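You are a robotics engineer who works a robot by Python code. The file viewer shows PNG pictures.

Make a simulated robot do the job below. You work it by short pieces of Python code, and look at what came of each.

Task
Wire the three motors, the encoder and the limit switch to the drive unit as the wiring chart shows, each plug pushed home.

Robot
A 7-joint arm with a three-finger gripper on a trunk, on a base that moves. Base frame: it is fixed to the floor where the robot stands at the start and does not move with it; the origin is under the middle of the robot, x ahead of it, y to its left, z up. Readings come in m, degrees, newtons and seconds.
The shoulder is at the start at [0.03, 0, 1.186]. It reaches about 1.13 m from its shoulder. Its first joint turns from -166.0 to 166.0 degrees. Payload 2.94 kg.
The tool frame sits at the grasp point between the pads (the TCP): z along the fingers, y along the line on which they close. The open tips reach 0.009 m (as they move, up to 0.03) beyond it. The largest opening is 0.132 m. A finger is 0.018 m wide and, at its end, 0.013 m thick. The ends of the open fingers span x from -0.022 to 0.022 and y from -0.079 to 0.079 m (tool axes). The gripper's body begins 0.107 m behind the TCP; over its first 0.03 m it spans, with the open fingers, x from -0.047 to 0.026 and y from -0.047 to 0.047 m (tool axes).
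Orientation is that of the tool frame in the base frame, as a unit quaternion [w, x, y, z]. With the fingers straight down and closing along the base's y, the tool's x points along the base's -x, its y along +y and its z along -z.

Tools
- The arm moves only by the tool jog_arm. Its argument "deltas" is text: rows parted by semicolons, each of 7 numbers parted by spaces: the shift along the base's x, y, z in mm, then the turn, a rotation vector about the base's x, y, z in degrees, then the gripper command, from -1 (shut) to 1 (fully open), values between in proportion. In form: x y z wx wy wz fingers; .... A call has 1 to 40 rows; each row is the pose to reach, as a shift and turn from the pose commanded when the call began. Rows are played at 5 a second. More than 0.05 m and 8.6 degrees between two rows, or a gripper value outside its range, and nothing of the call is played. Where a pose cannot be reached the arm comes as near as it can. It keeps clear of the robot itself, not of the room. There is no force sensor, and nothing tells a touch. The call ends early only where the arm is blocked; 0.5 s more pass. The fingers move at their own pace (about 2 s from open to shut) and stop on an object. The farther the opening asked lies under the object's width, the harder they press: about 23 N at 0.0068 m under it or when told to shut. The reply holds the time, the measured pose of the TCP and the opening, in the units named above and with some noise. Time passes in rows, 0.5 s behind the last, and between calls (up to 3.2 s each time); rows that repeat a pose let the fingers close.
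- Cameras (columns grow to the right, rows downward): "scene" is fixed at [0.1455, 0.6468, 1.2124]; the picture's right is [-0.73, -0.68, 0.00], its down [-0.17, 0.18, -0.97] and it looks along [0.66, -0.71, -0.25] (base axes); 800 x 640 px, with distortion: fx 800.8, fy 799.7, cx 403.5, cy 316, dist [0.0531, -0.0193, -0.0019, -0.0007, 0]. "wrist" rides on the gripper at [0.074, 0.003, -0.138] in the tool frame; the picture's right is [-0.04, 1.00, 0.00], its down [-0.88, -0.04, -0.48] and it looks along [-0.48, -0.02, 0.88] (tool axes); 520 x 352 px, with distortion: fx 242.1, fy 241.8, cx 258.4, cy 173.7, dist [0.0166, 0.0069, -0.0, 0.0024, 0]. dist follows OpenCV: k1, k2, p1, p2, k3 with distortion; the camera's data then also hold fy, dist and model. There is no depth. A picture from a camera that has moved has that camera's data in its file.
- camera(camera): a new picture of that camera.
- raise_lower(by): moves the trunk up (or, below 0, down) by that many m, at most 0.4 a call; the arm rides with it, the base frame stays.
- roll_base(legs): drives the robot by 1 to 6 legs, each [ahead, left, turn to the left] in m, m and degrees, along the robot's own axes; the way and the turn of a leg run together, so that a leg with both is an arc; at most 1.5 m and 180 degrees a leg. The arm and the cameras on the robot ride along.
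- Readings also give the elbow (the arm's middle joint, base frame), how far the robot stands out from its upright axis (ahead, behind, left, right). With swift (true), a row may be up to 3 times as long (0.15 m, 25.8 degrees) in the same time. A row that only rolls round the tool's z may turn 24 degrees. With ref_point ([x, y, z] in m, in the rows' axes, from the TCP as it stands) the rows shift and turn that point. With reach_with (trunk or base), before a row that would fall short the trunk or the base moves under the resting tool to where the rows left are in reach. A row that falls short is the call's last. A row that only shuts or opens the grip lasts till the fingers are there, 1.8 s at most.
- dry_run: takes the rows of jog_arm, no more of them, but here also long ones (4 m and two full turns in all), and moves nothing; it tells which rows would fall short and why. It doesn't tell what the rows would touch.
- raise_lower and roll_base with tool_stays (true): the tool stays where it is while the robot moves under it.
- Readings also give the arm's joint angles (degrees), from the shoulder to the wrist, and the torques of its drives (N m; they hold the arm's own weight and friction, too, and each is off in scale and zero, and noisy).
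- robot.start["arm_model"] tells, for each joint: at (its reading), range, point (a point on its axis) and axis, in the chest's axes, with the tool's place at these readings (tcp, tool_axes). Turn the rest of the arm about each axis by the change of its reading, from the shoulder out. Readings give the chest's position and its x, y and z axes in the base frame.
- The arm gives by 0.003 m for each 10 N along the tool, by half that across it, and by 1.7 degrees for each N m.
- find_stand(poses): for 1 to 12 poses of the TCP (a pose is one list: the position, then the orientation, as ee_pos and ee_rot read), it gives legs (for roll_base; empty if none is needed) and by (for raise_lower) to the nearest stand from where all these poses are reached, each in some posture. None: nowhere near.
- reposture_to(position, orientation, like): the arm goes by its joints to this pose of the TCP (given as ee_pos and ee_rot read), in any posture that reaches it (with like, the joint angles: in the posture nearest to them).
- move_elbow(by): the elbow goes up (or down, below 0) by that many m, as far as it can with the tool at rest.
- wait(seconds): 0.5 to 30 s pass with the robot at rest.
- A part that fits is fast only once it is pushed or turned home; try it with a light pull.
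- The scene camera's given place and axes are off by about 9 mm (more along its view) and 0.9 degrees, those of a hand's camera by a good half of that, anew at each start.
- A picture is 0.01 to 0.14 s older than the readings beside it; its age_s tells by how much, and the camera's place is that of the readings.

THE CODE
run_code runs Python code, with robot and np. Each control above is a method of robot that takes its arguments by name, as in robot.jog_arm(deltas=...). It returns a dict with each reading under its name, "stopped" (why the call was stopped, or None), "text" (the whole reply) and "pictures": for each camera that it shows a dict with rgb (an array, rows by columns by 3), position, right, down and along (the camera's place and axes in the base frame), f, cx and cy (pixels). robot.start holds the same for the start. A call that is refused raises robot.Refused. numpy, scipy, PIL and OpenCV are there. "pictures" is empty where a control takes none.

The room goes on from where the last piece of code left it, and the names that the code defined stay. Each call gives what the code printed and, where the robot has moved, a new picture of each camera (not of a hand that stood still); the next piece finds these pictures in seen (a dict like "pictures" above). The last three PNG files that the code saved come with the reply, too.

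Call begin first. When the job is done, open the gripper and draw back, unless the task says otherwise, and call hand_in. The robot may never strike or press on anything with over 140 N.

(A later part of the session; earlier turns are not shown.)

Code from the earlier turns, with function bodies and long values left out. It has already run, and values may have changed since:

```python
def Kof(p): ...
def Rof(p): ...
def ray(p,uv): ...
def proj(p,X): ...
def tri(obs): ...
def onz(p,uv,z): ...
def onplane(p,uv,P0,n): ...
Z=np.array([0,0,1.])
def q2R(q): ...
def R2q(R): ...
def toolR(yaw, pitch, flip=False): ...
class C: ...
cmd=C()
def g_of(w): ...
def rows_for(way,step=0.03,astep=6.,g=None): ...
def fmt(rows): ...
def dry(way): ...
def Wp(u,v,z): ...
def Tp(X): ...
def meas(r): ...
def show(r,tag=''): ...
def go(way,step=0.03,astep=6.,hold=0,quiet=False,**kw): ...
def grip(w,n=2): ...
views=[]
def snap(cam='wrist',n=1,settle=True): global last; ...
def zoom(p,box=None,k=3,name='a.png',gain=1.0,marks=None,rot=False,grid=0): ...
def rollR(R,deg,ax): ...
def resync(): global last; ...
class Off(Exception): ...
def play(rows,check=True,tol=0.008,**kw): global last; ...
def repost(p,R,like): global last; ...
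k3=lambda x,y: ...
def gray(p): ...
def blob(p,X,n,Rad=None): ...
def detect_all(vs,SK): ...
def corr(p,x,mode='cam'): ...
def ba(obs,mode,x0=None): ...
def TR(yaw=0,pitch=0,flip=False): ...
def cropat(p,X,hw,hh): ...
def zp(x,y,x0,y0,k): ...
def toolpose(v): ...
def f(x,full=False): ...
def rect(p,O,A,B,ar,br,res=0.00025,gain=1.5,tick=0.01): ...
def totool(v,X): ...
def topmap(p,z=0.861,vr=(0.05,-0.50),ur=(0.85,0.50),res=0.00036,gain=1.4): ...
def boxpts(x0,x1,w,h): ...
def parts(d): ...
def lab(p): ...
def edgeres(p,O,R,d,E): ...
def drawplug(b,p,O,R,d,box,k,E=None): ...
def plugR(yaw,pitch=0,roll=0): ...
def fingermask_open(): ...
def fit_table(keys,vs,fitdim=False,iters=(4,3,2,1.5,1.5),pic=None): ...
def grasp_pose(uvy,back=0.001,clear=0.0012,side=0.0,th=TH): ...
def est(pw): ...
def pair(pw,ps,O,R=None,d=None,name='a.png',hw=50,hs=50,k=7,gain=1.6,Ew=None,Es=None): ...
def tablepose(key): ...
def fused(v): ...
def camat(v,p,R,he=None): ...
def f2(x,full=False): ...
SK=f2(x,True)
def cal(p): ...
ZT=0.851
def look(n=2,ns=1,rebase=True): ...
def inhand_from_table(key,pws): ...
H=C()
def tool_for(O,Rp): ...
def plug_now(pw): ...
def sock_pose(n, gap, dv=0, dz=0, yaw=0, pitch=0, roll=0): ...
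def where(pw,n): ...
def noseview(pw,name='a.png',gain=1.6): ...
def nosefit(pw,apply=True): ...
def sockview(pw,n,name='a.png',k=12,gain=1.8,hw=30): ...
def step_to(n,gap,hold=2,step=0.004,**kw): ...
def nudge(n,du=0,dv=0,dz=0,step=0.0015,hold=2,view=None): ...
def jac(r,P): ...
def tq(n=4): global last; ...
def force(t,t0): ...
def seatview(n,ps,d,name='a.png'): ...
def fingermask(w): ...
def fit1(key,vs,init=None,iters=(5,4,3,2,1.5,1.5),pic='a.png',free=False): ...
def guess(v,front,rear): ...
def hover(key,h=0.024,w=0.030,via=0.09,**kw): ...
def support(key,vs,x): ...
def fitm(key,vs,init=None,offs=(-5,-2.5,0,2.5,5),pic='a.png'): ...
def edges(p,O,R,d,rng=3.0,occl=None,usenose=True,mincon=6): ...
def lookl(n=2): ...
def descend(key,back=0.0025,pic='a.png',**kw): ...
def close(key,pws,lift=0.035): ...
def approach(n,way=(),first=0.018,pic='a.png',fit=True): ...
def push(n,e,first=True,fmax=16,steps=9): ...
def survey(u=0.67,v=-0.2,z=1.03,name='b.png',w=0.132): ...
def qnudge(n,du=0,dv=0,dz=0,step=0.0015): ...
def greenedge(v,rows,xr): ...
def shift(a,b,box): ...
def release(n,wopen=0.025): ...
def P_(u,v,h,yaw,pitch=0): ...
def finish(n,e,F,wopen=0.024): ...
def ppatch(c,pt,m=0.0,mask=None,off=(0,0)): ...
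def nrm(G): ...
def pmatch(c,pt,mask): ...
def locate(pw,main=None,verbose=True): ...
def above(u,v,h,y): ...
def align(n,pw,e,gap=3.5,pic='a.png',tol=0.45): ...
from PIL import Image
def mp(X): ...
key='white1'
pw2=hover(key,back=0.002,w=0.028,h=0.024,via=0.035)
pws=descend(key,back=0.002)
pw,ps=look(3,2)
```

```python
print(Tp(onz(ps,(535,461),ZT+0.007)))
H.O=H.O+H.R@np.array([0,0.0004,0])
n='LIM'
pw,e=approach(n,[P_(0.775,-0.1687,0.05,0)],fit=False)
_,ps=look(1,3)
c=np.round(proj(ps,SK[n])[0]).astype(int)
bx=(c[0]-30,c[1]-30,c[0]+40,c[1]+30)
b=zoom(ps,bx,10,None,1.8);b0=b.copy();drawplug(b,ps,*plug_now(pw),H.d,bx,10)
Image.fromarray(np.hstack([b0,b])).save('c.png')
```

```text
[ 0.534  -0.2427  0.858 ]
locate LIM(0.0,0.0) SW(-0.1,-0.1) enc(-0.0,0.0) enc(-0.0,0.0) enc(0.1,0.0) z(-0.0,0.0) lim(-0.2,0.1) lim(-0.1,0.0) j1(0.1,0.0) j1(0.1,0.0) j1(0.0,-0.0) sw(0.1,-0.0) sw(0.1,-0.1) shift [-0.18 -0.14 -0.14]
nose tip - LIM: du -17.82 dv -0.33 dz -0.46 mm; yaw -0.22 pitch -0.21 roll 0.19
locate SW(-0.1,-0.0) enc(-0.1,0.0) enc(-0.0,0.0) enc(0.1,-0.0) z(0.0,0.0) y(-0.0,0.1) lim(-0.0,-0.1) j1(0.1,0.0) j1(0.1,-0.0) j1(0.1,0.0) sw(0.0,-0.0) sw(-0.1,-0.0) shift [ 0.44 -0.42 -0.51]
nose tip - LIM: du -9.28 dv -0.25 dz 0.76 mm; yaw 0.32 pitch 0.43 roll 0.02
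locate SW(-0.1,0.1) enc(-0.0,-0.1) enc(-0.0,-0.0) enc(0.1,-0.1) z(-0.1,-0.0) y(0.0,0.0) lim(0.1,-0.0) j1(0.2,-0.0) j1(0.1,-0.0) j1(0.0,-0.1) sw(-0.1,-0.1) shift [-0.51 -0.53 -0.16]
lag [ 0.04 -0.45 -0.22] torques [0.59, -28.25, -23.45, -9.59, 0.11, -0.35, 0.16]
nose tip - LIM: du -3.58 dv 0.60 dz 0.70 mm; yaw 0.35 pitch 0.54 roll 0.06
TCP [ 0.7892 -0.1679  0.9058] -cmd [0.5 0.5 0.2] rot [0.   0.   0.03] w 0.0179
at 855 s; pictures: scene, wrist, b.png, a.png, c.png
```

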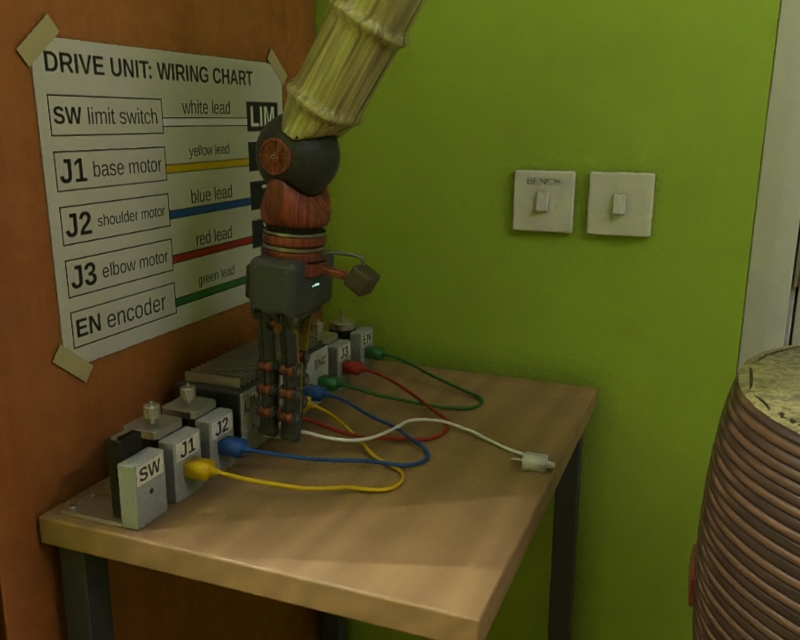

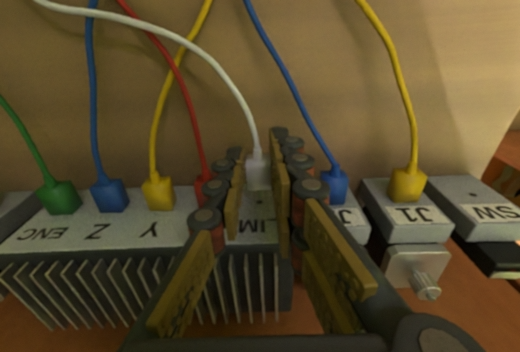

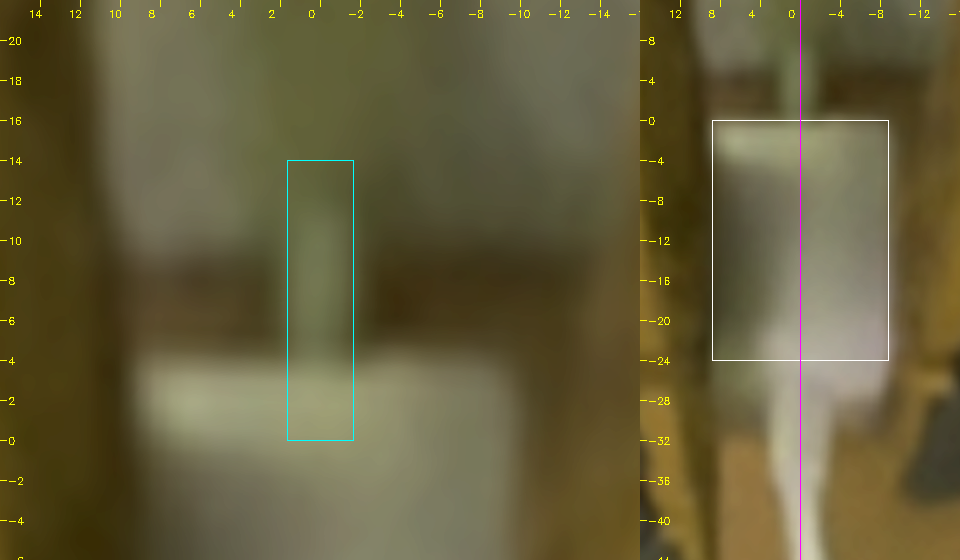

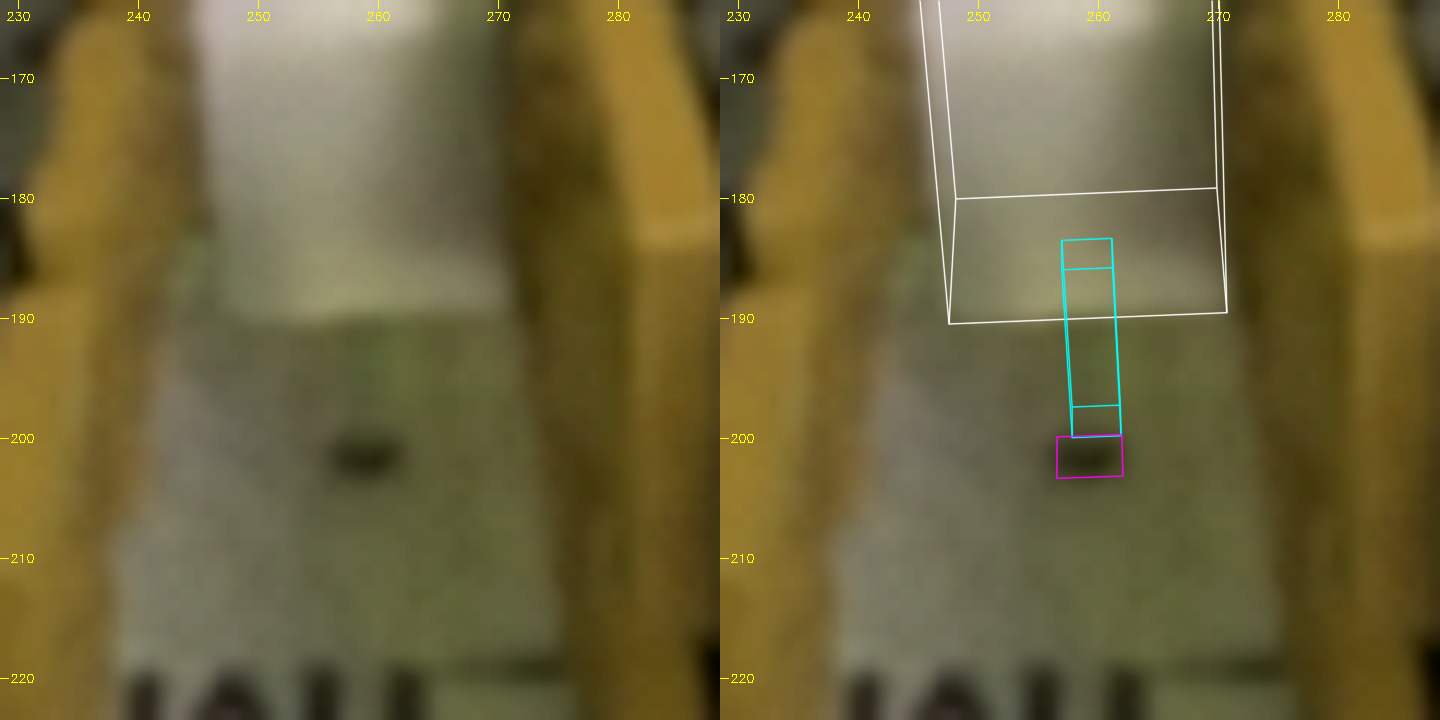

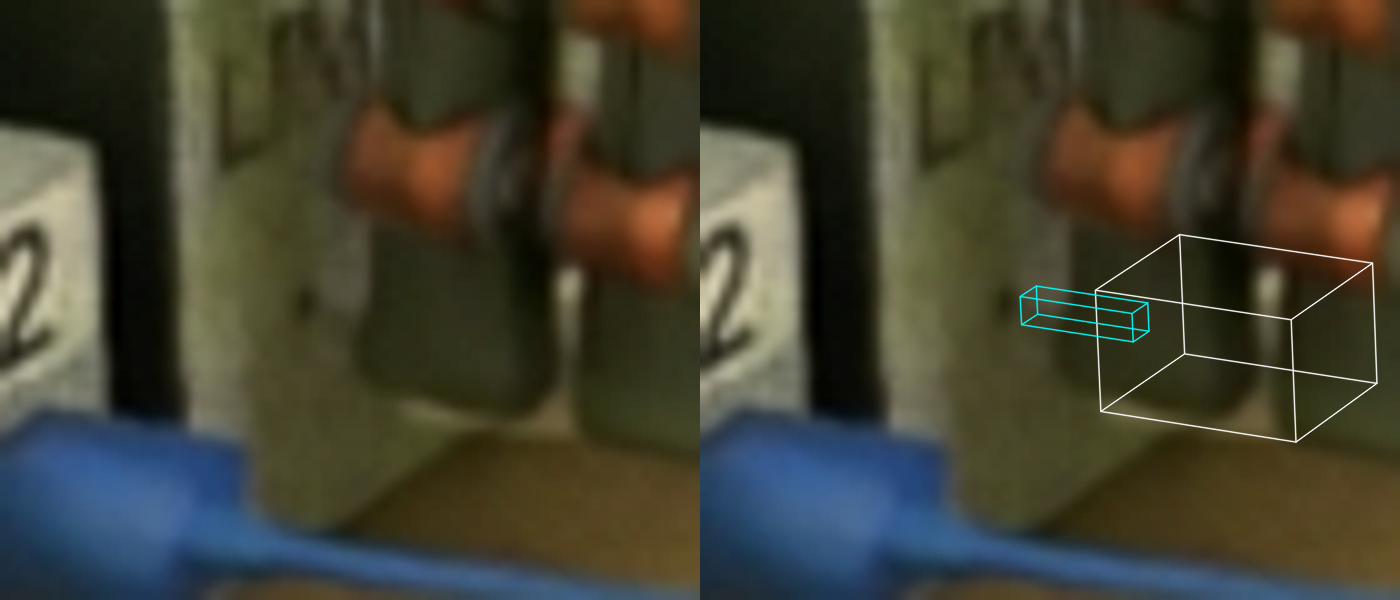

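```python
H.T0=tq(3)
pw,e,F=qnudge(n,2.2,-0.4,-0.3)
sockview(pw,n,gain=2.2)
```

```text
move   2.2 -0.4 -0.3 | depth -1.13 dv -0.29 dz 0.27 | F [0.1 0.2 0.4] SW enc j1 lim sw y z
at 859 s; pictures: scene, wrist, a.png
```

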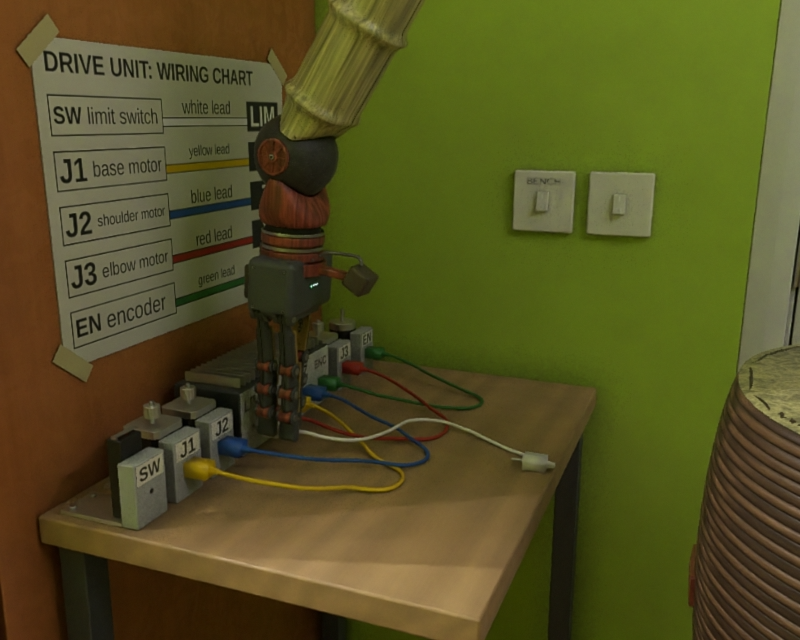

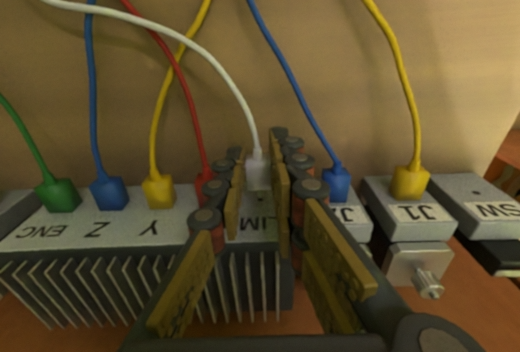

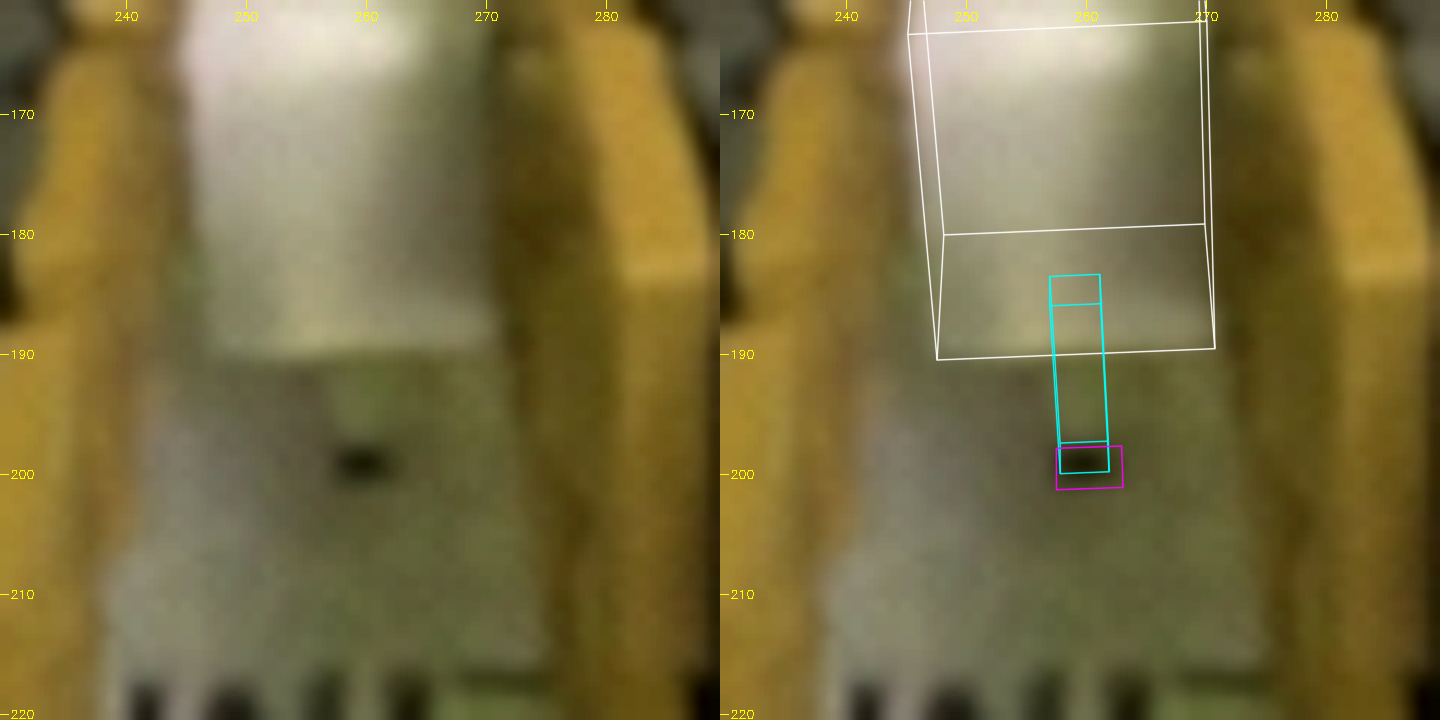

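```python
for du,dv in ((2.2,0.2),(2.0,0),(2.0,0)):
    pw,e,F=qnudge(n,du,dv,0)
    if -F[0]>6: break
sockview(pw,n,gain=2.2)
```

```text
move   2.2  0.2  0.0 | depth 0.52 dv 0.53 dz 0.23 | F [-0.   0.1  0.2] SW enc j1 lim sw y z 
move   2.0  0.0  0.0 | depth 1.38 dv 0.16 dz 0.57 | F [-4.5  0.3  1.8] SW enc j1 lim sw y z 
move   2.0  0.0  0.0 | depth 1.62 dv 0.11 dz 0.65 | F [-8.8  1.3  4. ] SW enc j1 lim sw y z
at 867 s; pictures: scene, wrist, a.png
```

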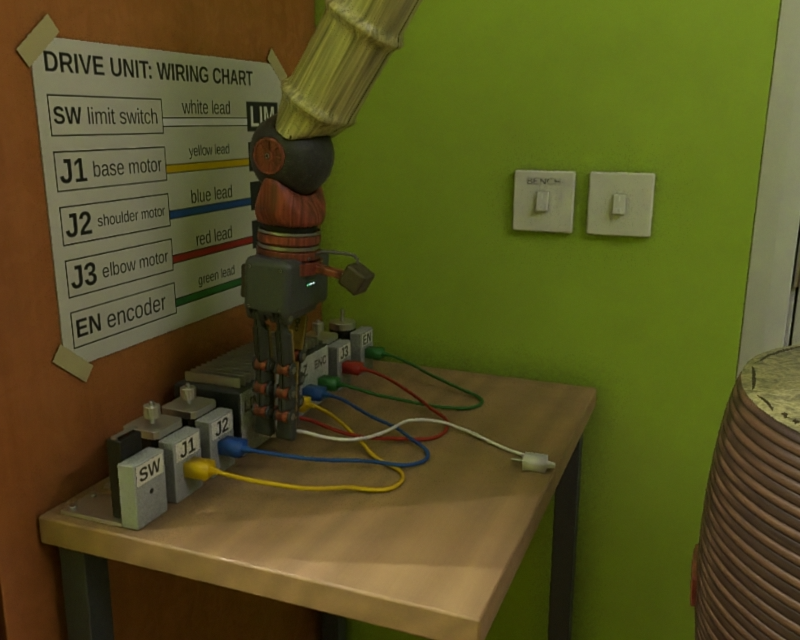

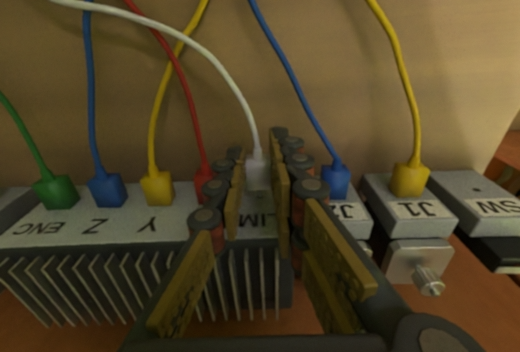

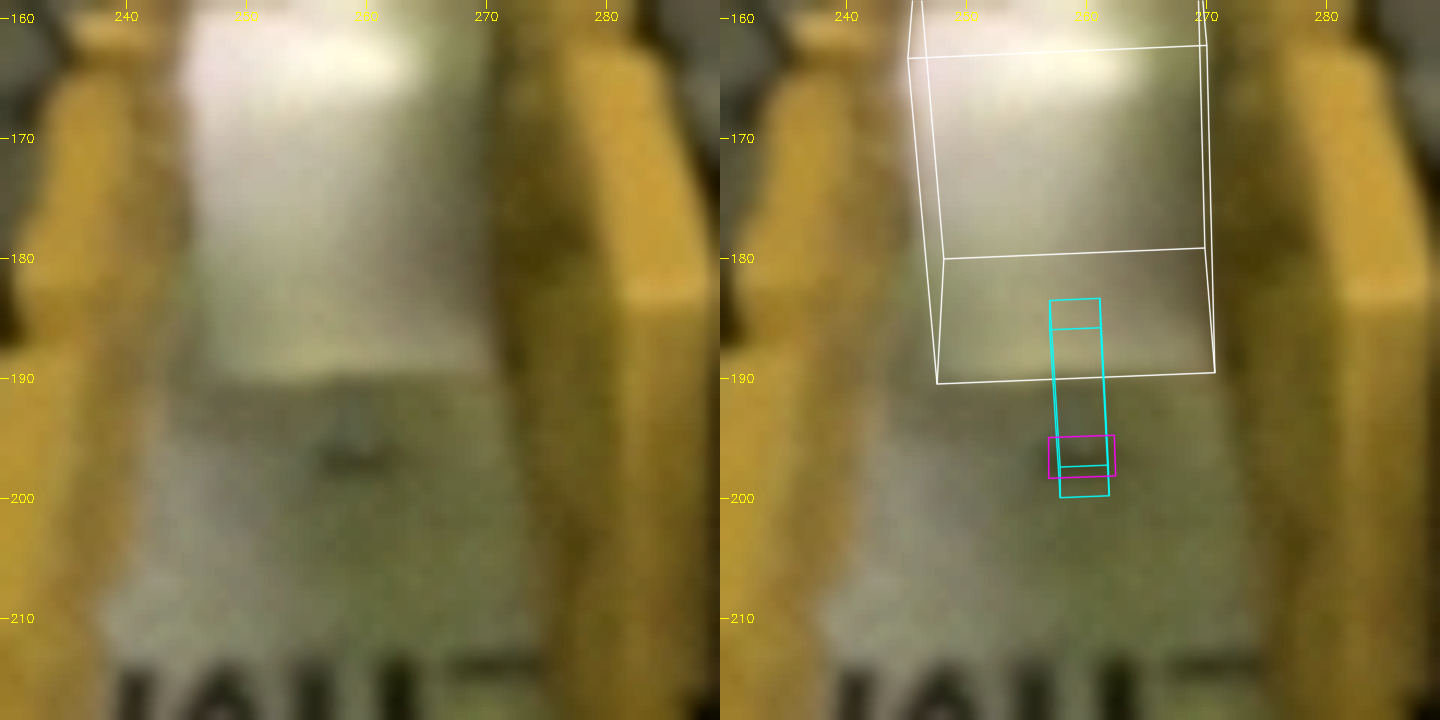

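```python
pw,e,F=qnudge(n,-3.5,0,0.5)
pw,e,F=qnudge(n,0,0,float(np.clip(1.0-e[2],-0.5,0.8)))
sockview(pw,n,gain=2.2,name='b.png')
for du,dv in ((2.0,0),(2.0,0)):
    pw,e,F=qnudge(n,du,dv,0)
    if -F[0]>7: break
sockview(pw,n,gain=2.2)
```

```text
move  -3.5  0.0  0.5 | depth 1.31 dv -0.36 dz 0.84 | F [-0.5  0.4  0.1] SW enc j1 lim sw y z 
move   0.0  0.0  0.2 | depth 1.33 dv -0.34 dz 0.86 | F [-0.5  0.4  0.2] SW enc j1 lim sw y z 
move   2.0  0.0  0.0 | depth 3.50 dv 0.16 dz 1.64 | F [-1.8  1.5  0.4] SW enc j1 lim sw y z 
move   2.0  0.0  0.0 | depth 4.75 dv 0.20 dz 1.56 | F [-3.7  1.3  2. ] SW enc j1 lim sw y z
at 876 s; pictures: scene, wrist, b.png, a.png
```

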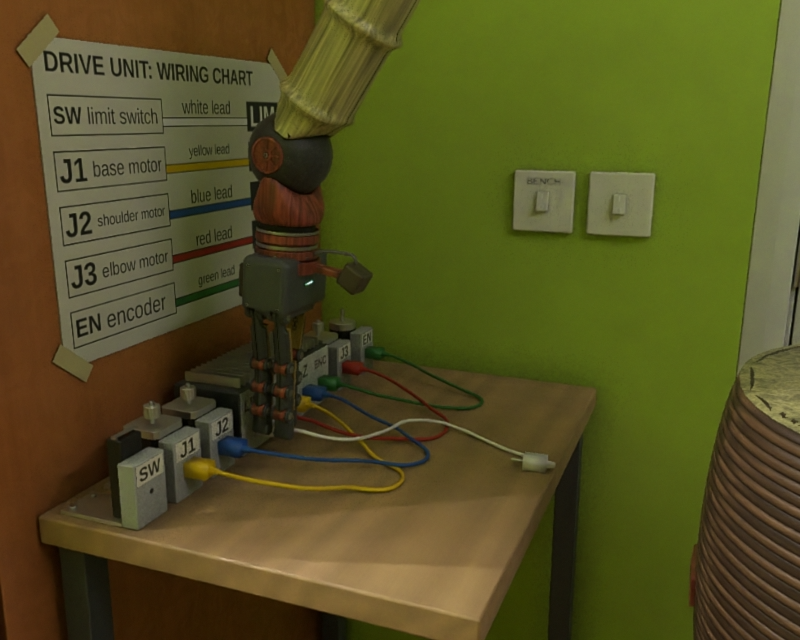

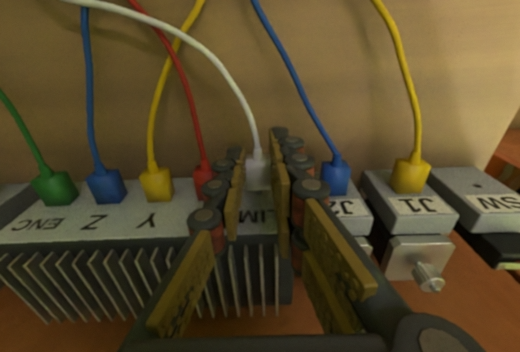

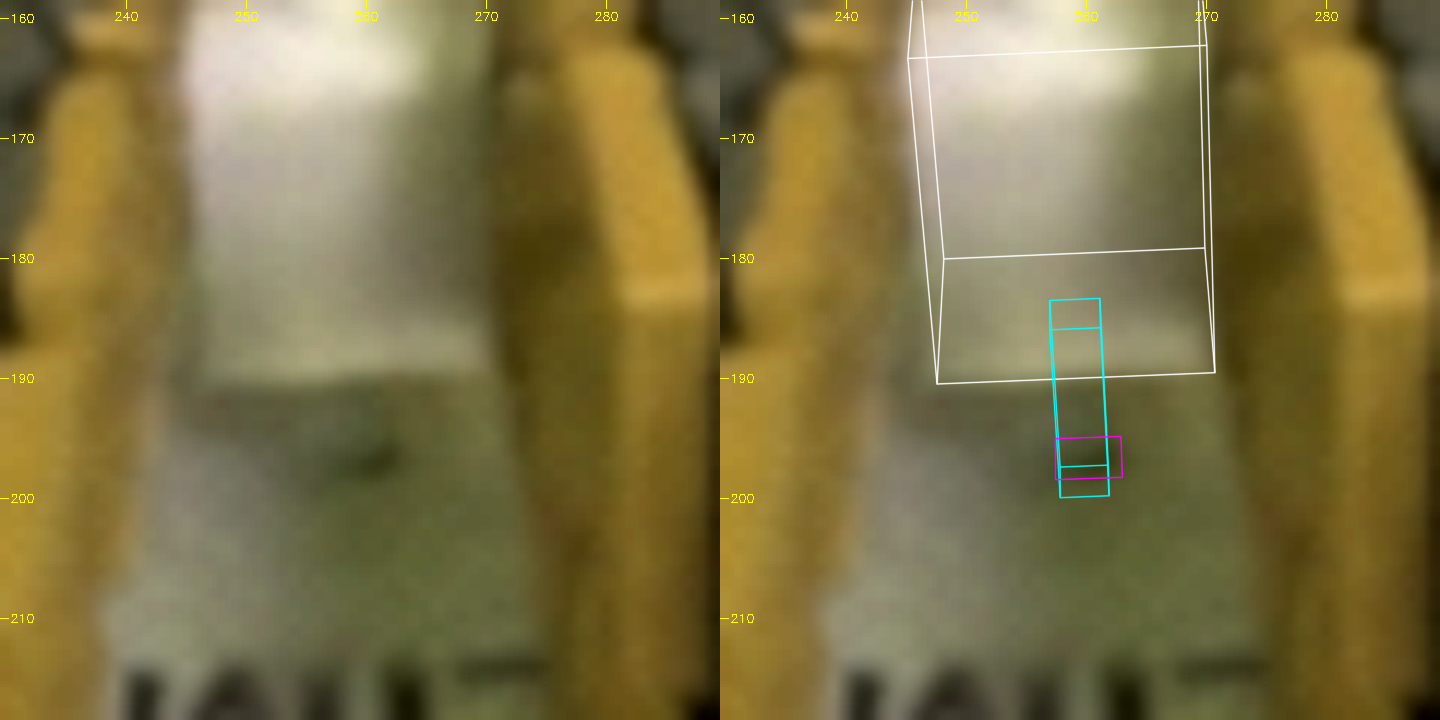

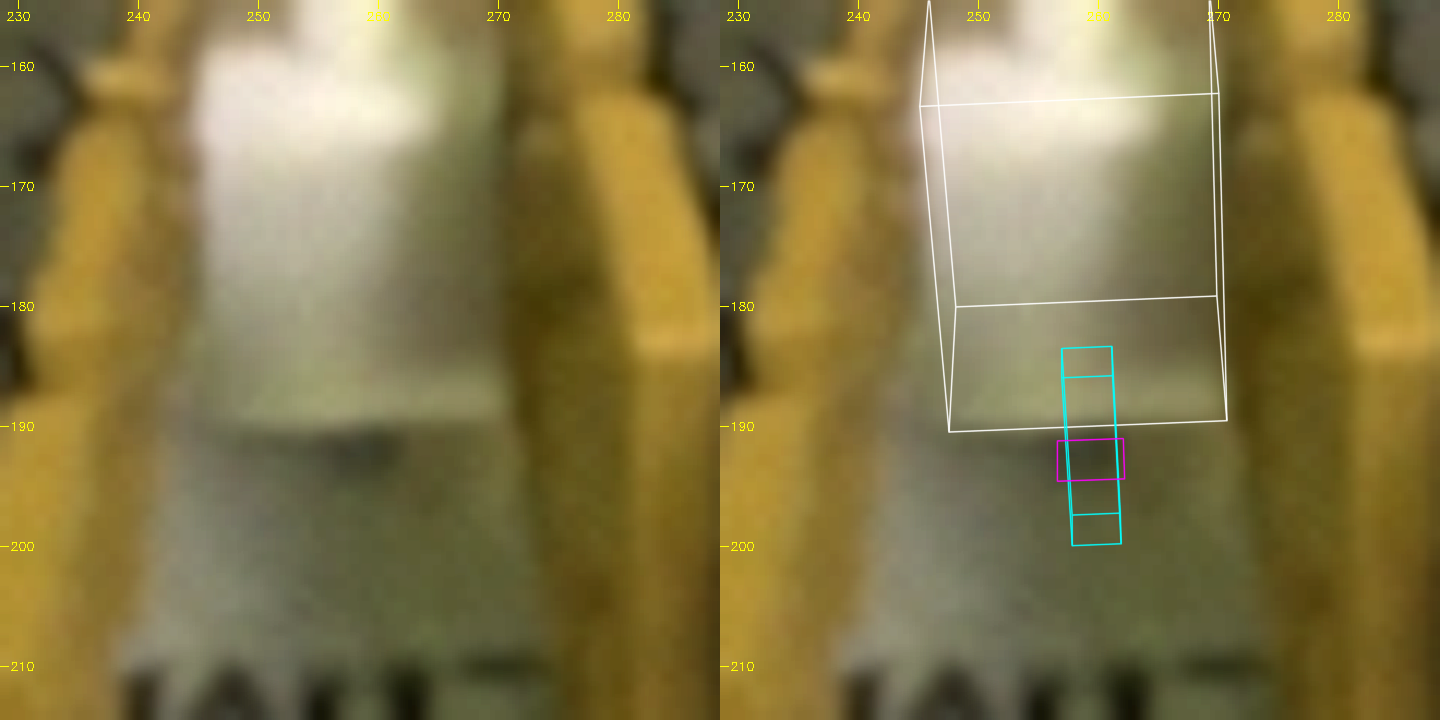

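```python
pw,e,F,ok=push(n,e,first=False,steps=11)
sockview(pw,n,gain=2.2)
```

```text
move   2.5  0.0  0.0 | depth 7.25 dv 0.26 dz 1.56 | F [-4.4  1.7  2.4] SW enc j1 lim sw y z 
move   2.5  0.4  0.4 | depth 7.96 dv 0.29 dz 1.48 | F [-7.3 -0.1  3.3] SW enc j1 lim sw y z 
move   2.5  0.0  0.4 | depth 8.58 dv 0.30 dz 1.49 | F [-9.5  0.4  2.6] SW enc j1 lim sw y z 
move   2.5  0.0  0.0 | depth 10.03 dv 0.52 dz 0.91 | F [-12.3  -0.2   3. ] SW enc j1 lim y z 
move   2.5  0.0  0.0 | depth 13.75 dv 0.49 dz 0.64 | F [-8.6 -0.7  1.1] SW enc j1 lim y z 
move   2.5  0.0  0.0 | depth 13.99 dv 0.53 dz -0.14 | F [-12.4  -0.6   1. ] SW enc j1 lim y z 
move   2.5  0.0 -0.4 | depth 14.16 dv 0.53 dz -0.81 | F [-18.2  -0.6   2.5] SW enc j1 lim y z 
home
at 893 s; pictures: scene, wrist, a.png
```

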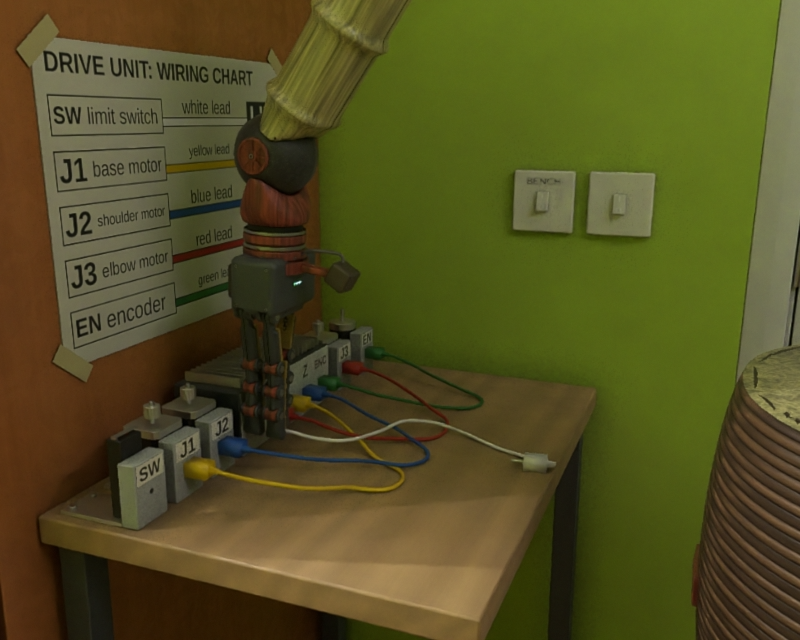

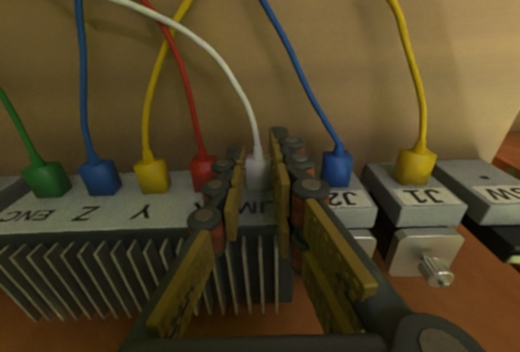

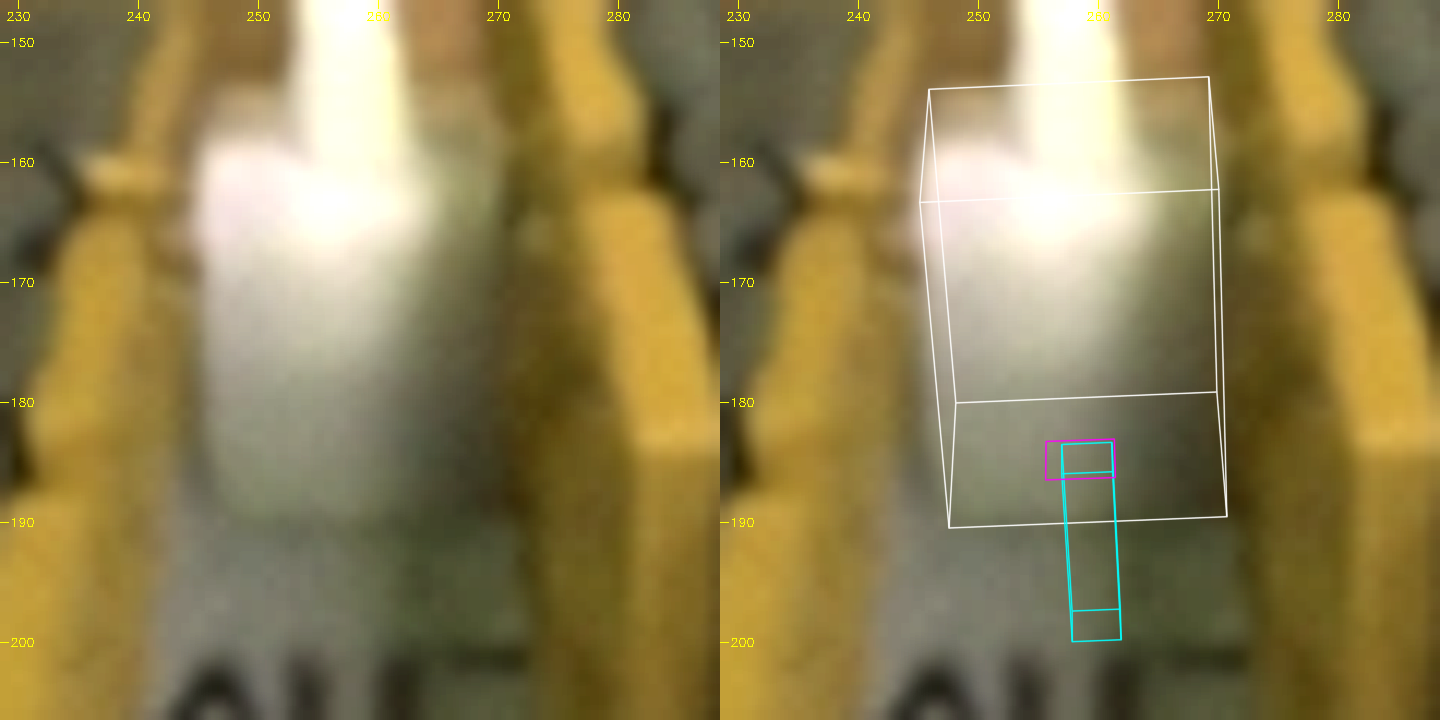

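```python
print(finish(n,e,F))
pw,ps=look(2,3)
seatview(n,ps,H.d)
zoom(ps,(470,420,590,500),8,'b.png',1.4)
```

```text
move  -8.1  0.0  0.0 | depth 14.14 dv 0.51 dz -0.62 | F [-2.6  1.  -2.9] SW enc j1 lim y z 
move  -2.7  0.2 -0.2 | depth 14.12 dv 0.44 dz -0.22 | F [ 3.9  1.4 -5.5] SW enc j1 lim y z 
pull test: face moved [0.0917 0.0936] px at 3.9 N
move   6.2  0.0  0.0 | depth 14.12 dv 0.45 dz -0.32 | F [-7.8  1.2 -1.9] SW enc j1 lim y z 
move  -2.8  0.0  0.0 | depth 14.14 dv 0.51 dz -0.25 | F [-2.7  1.  -3.7] SW enc j1 lim y z 
grip t 904.5 T [ 0.81   -0.1694  0.9078] err mm [ 3.5 -0.9  2.9] rot err [-0.11 -0.48 -0.26] w 0.024 q [3.0, 25.4, 32.5, 86.1, 0.4, 30.9, -4.2] stop None
True
TCP [ 0.7681 -0.1683  0.9769] -cmd [1.5 0.2 2.1] rot [-0.17 -0.62 -0.3 ] w 0.024
at 907 s; pictures: scene, wrist, a.png, b.png
```

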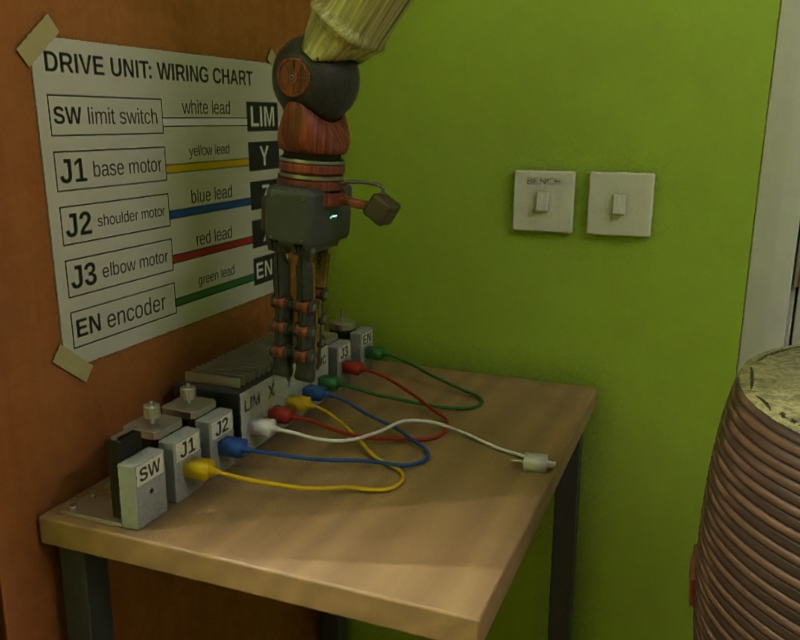

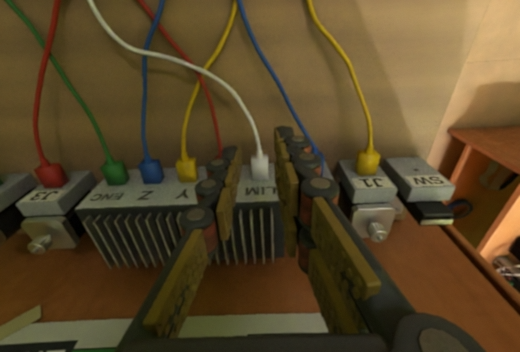

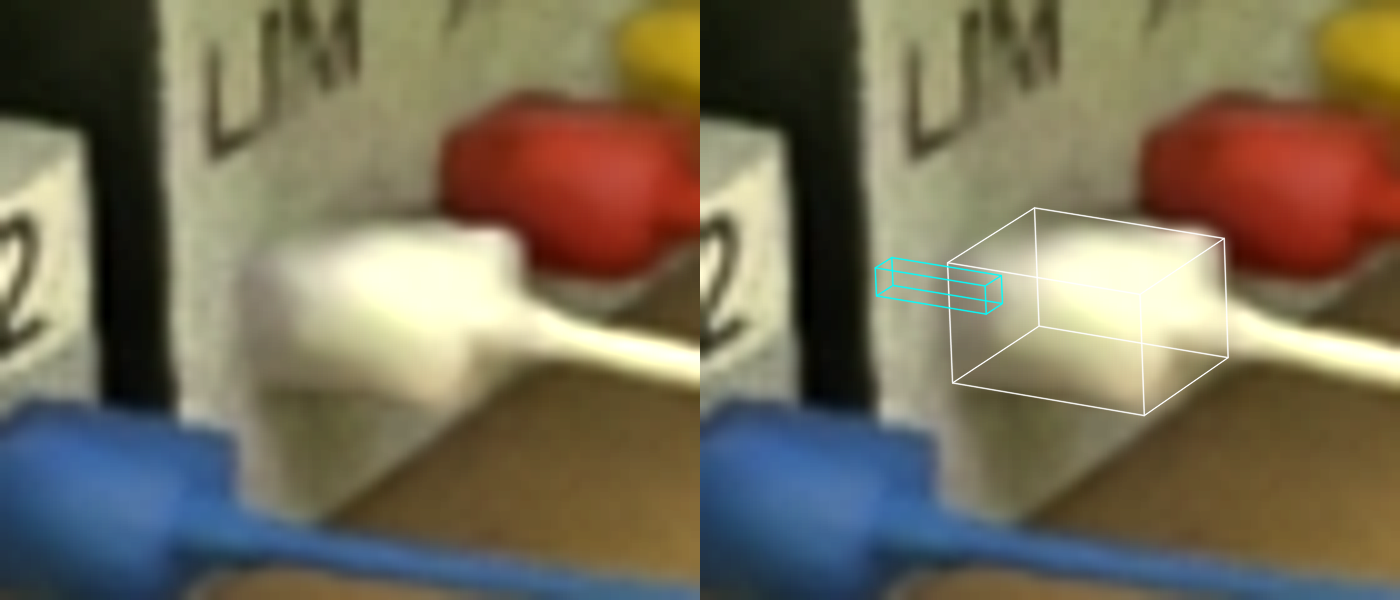

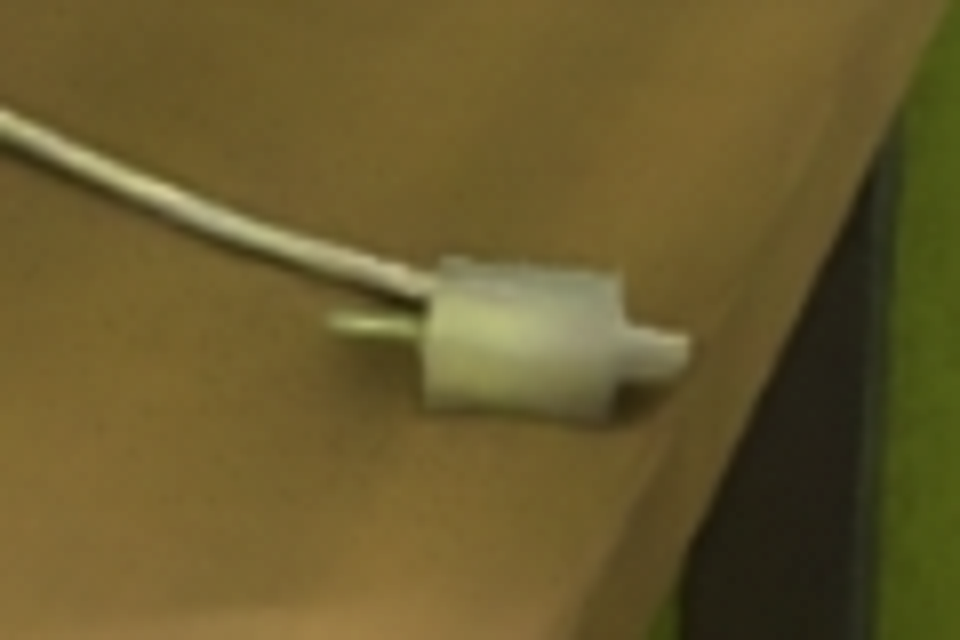

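```python
go([(Wp(0.66,-0.2,1.0),TR(5,2),g_of(0.05)),(Wp(0.56,-0.24,0.97),TR(15,2)),(Wp(0.528,-0.245,0.935),TR(15,2))],hold=3)
pw,ps=look(3,3)
Image.fromarray(topmap(views[pw['id']],z=0.858,vr=(-0.17,-0.33),ur=(0.64,0.49),res=0.00018)).save('b.png')
zoom(pw,(200,90,330,210),7,'c.png',1.2,grid=10)
```

```text
t 909.5 T [ 0.5294 -0.2457  0.9353] err mm [ 1.4 -0.7  0.3] rot err [-0.07 -0.05  0.29] w 0.0498 q [19.3, -4.5, 42.6, 121.1, 3.3, 19.1, -38.5] stop None
TCP [ 0.5277 -0.2452  0.9339] -cmd [-0.3 -0.2 -1.1] rot [-0.11  0.13  0.21] w 0.0498
at 910 s; pictures: scene, wrist, b.png, c.png
```

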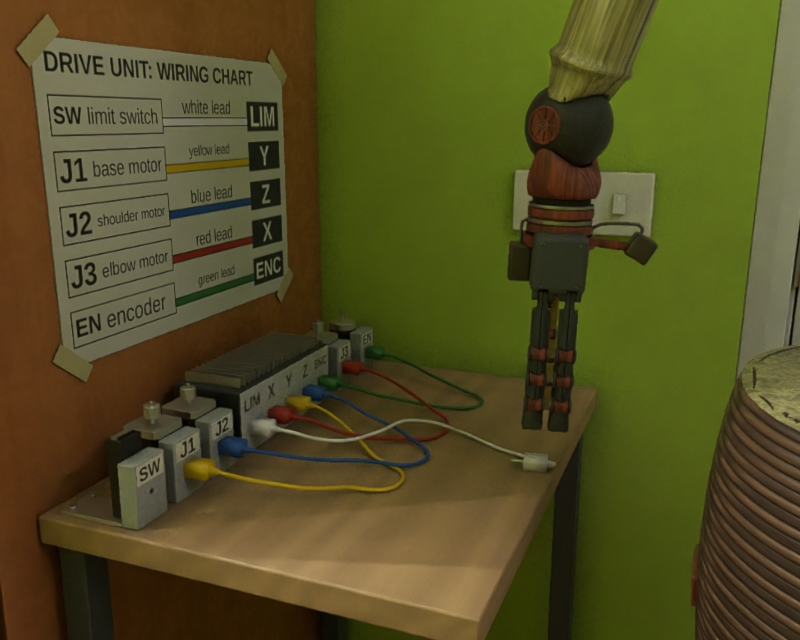

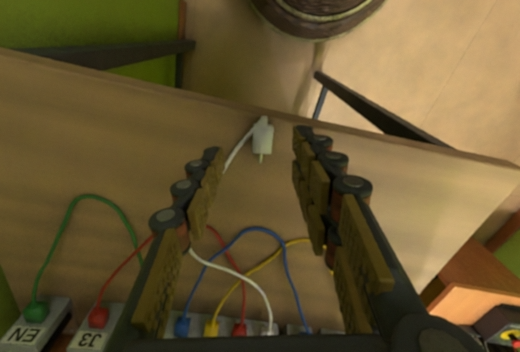

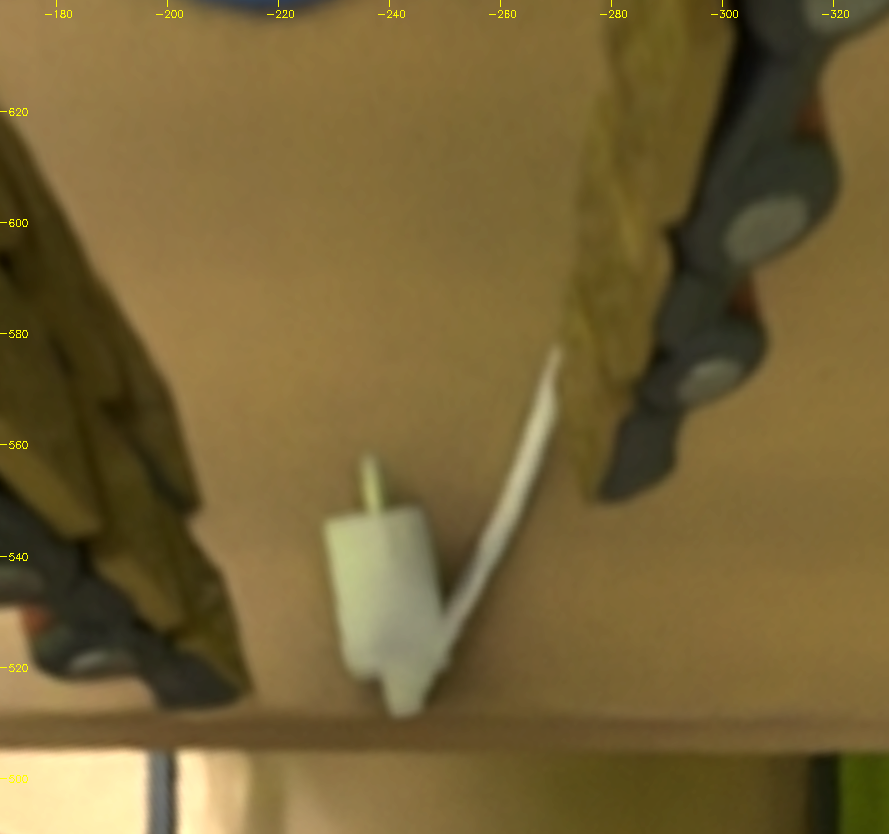

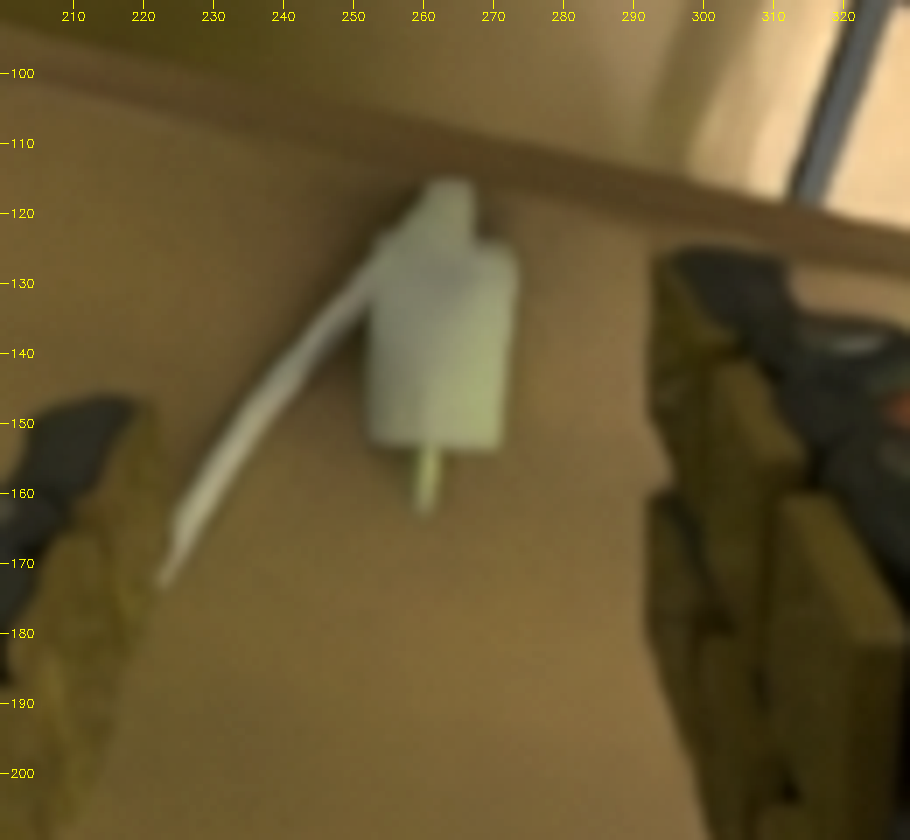

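```python
key='white2'
fitm(key,[pw],guess(pw,(261.5,152),(263.5,128)),offs=(-2,0,2),pic='b.png')
GK=dict(th=2.0,clear=0.0045)
pw2=hover(key,back=0.002,w=0.027,h=0.022,via=0.035,**GK)
fit1(key,[pw2],iters=(2,1.5),pic='c.png')
x=fit1(key,[pw,pw2,ps],iters=(2,1.5),pic='a.png',free=True)
```

```text
[np.float64(24.3), np.float64(24.3), np.float64(24.3)]
white2 [ 0.5446 -0.2381  8.5121  0.      0.     -0.    ] rms 0.12 [43]
TCP [ 0.5199 -0.2427  0.9079] -cmd [ 0.1 -0.9  0.9] rot [ 0.04 -0.21  0.11] w 0.0271
white2 [ 0.5449 -0.2385  9.2458  0.      0.      0.    ] rms 0.12 [39]
white2 [ 0.5449 -0.2381  8.5611  0.0003 -1.2161  1.2106] rms 0.20 [43, 38, 27]
at 912 s; pictures: scene, wrist, b.png, c.png, a.png
```

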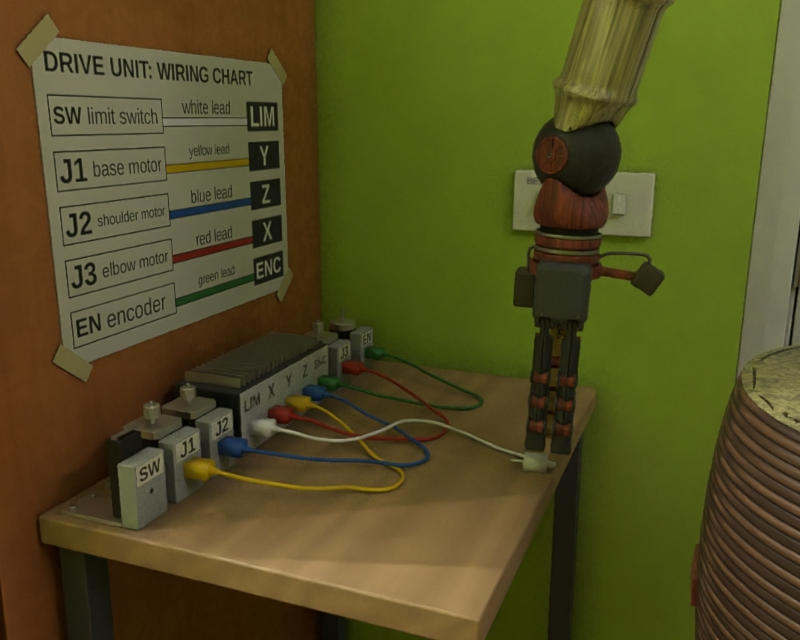

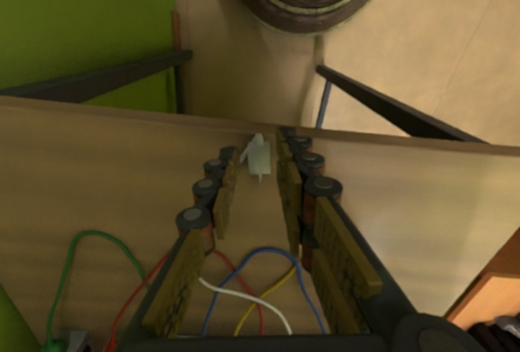

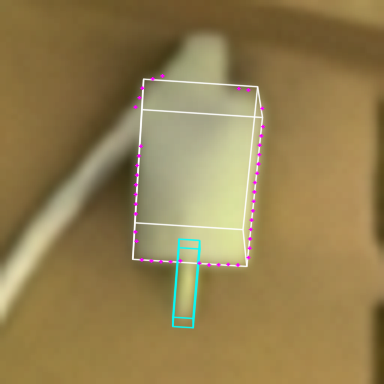

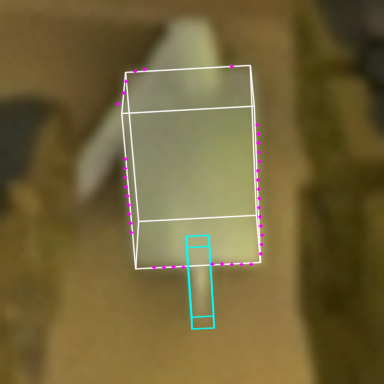

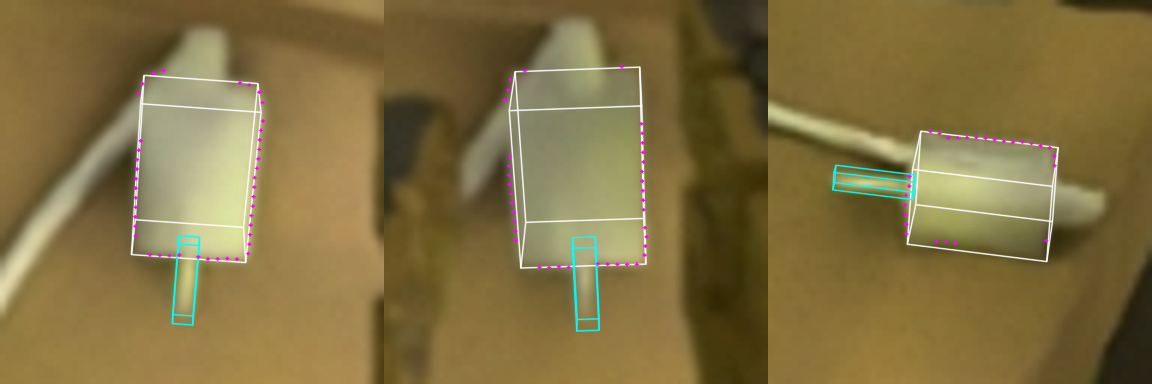

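```python
pws=descend(key,back=0.002,**GK)
pw,ps=look(2,2)
zoom(pw,(200,120,330,230),6,'c.png',1.4)
zoom(ps,(470,420,590,500),8,'b.png',1.4)
```

```text
TCP [ 0.5213 -0.2413  0.8853] -cmd [ 1.1  1.2 -0.2] w 0.0271 
white2 [ 0.5457 -0.2372  9.9211  0.      0.      0.    ] rms 0.15 [37]
grasp error (tool mm) [0.3 0.2 0.3]
white2 [ 0.5457 -0.2372  9.87    0.      0.      0.    ] rms 0.15 [37]
TCP [ 0.5213 -0.2413  0.8853] -cmd [-0. -0. -0.] rot [ 0.    0.03 -0.  ] w 0.0271
at 914 s; pictures: scene, wrist, a.png, c.png, b.png
```

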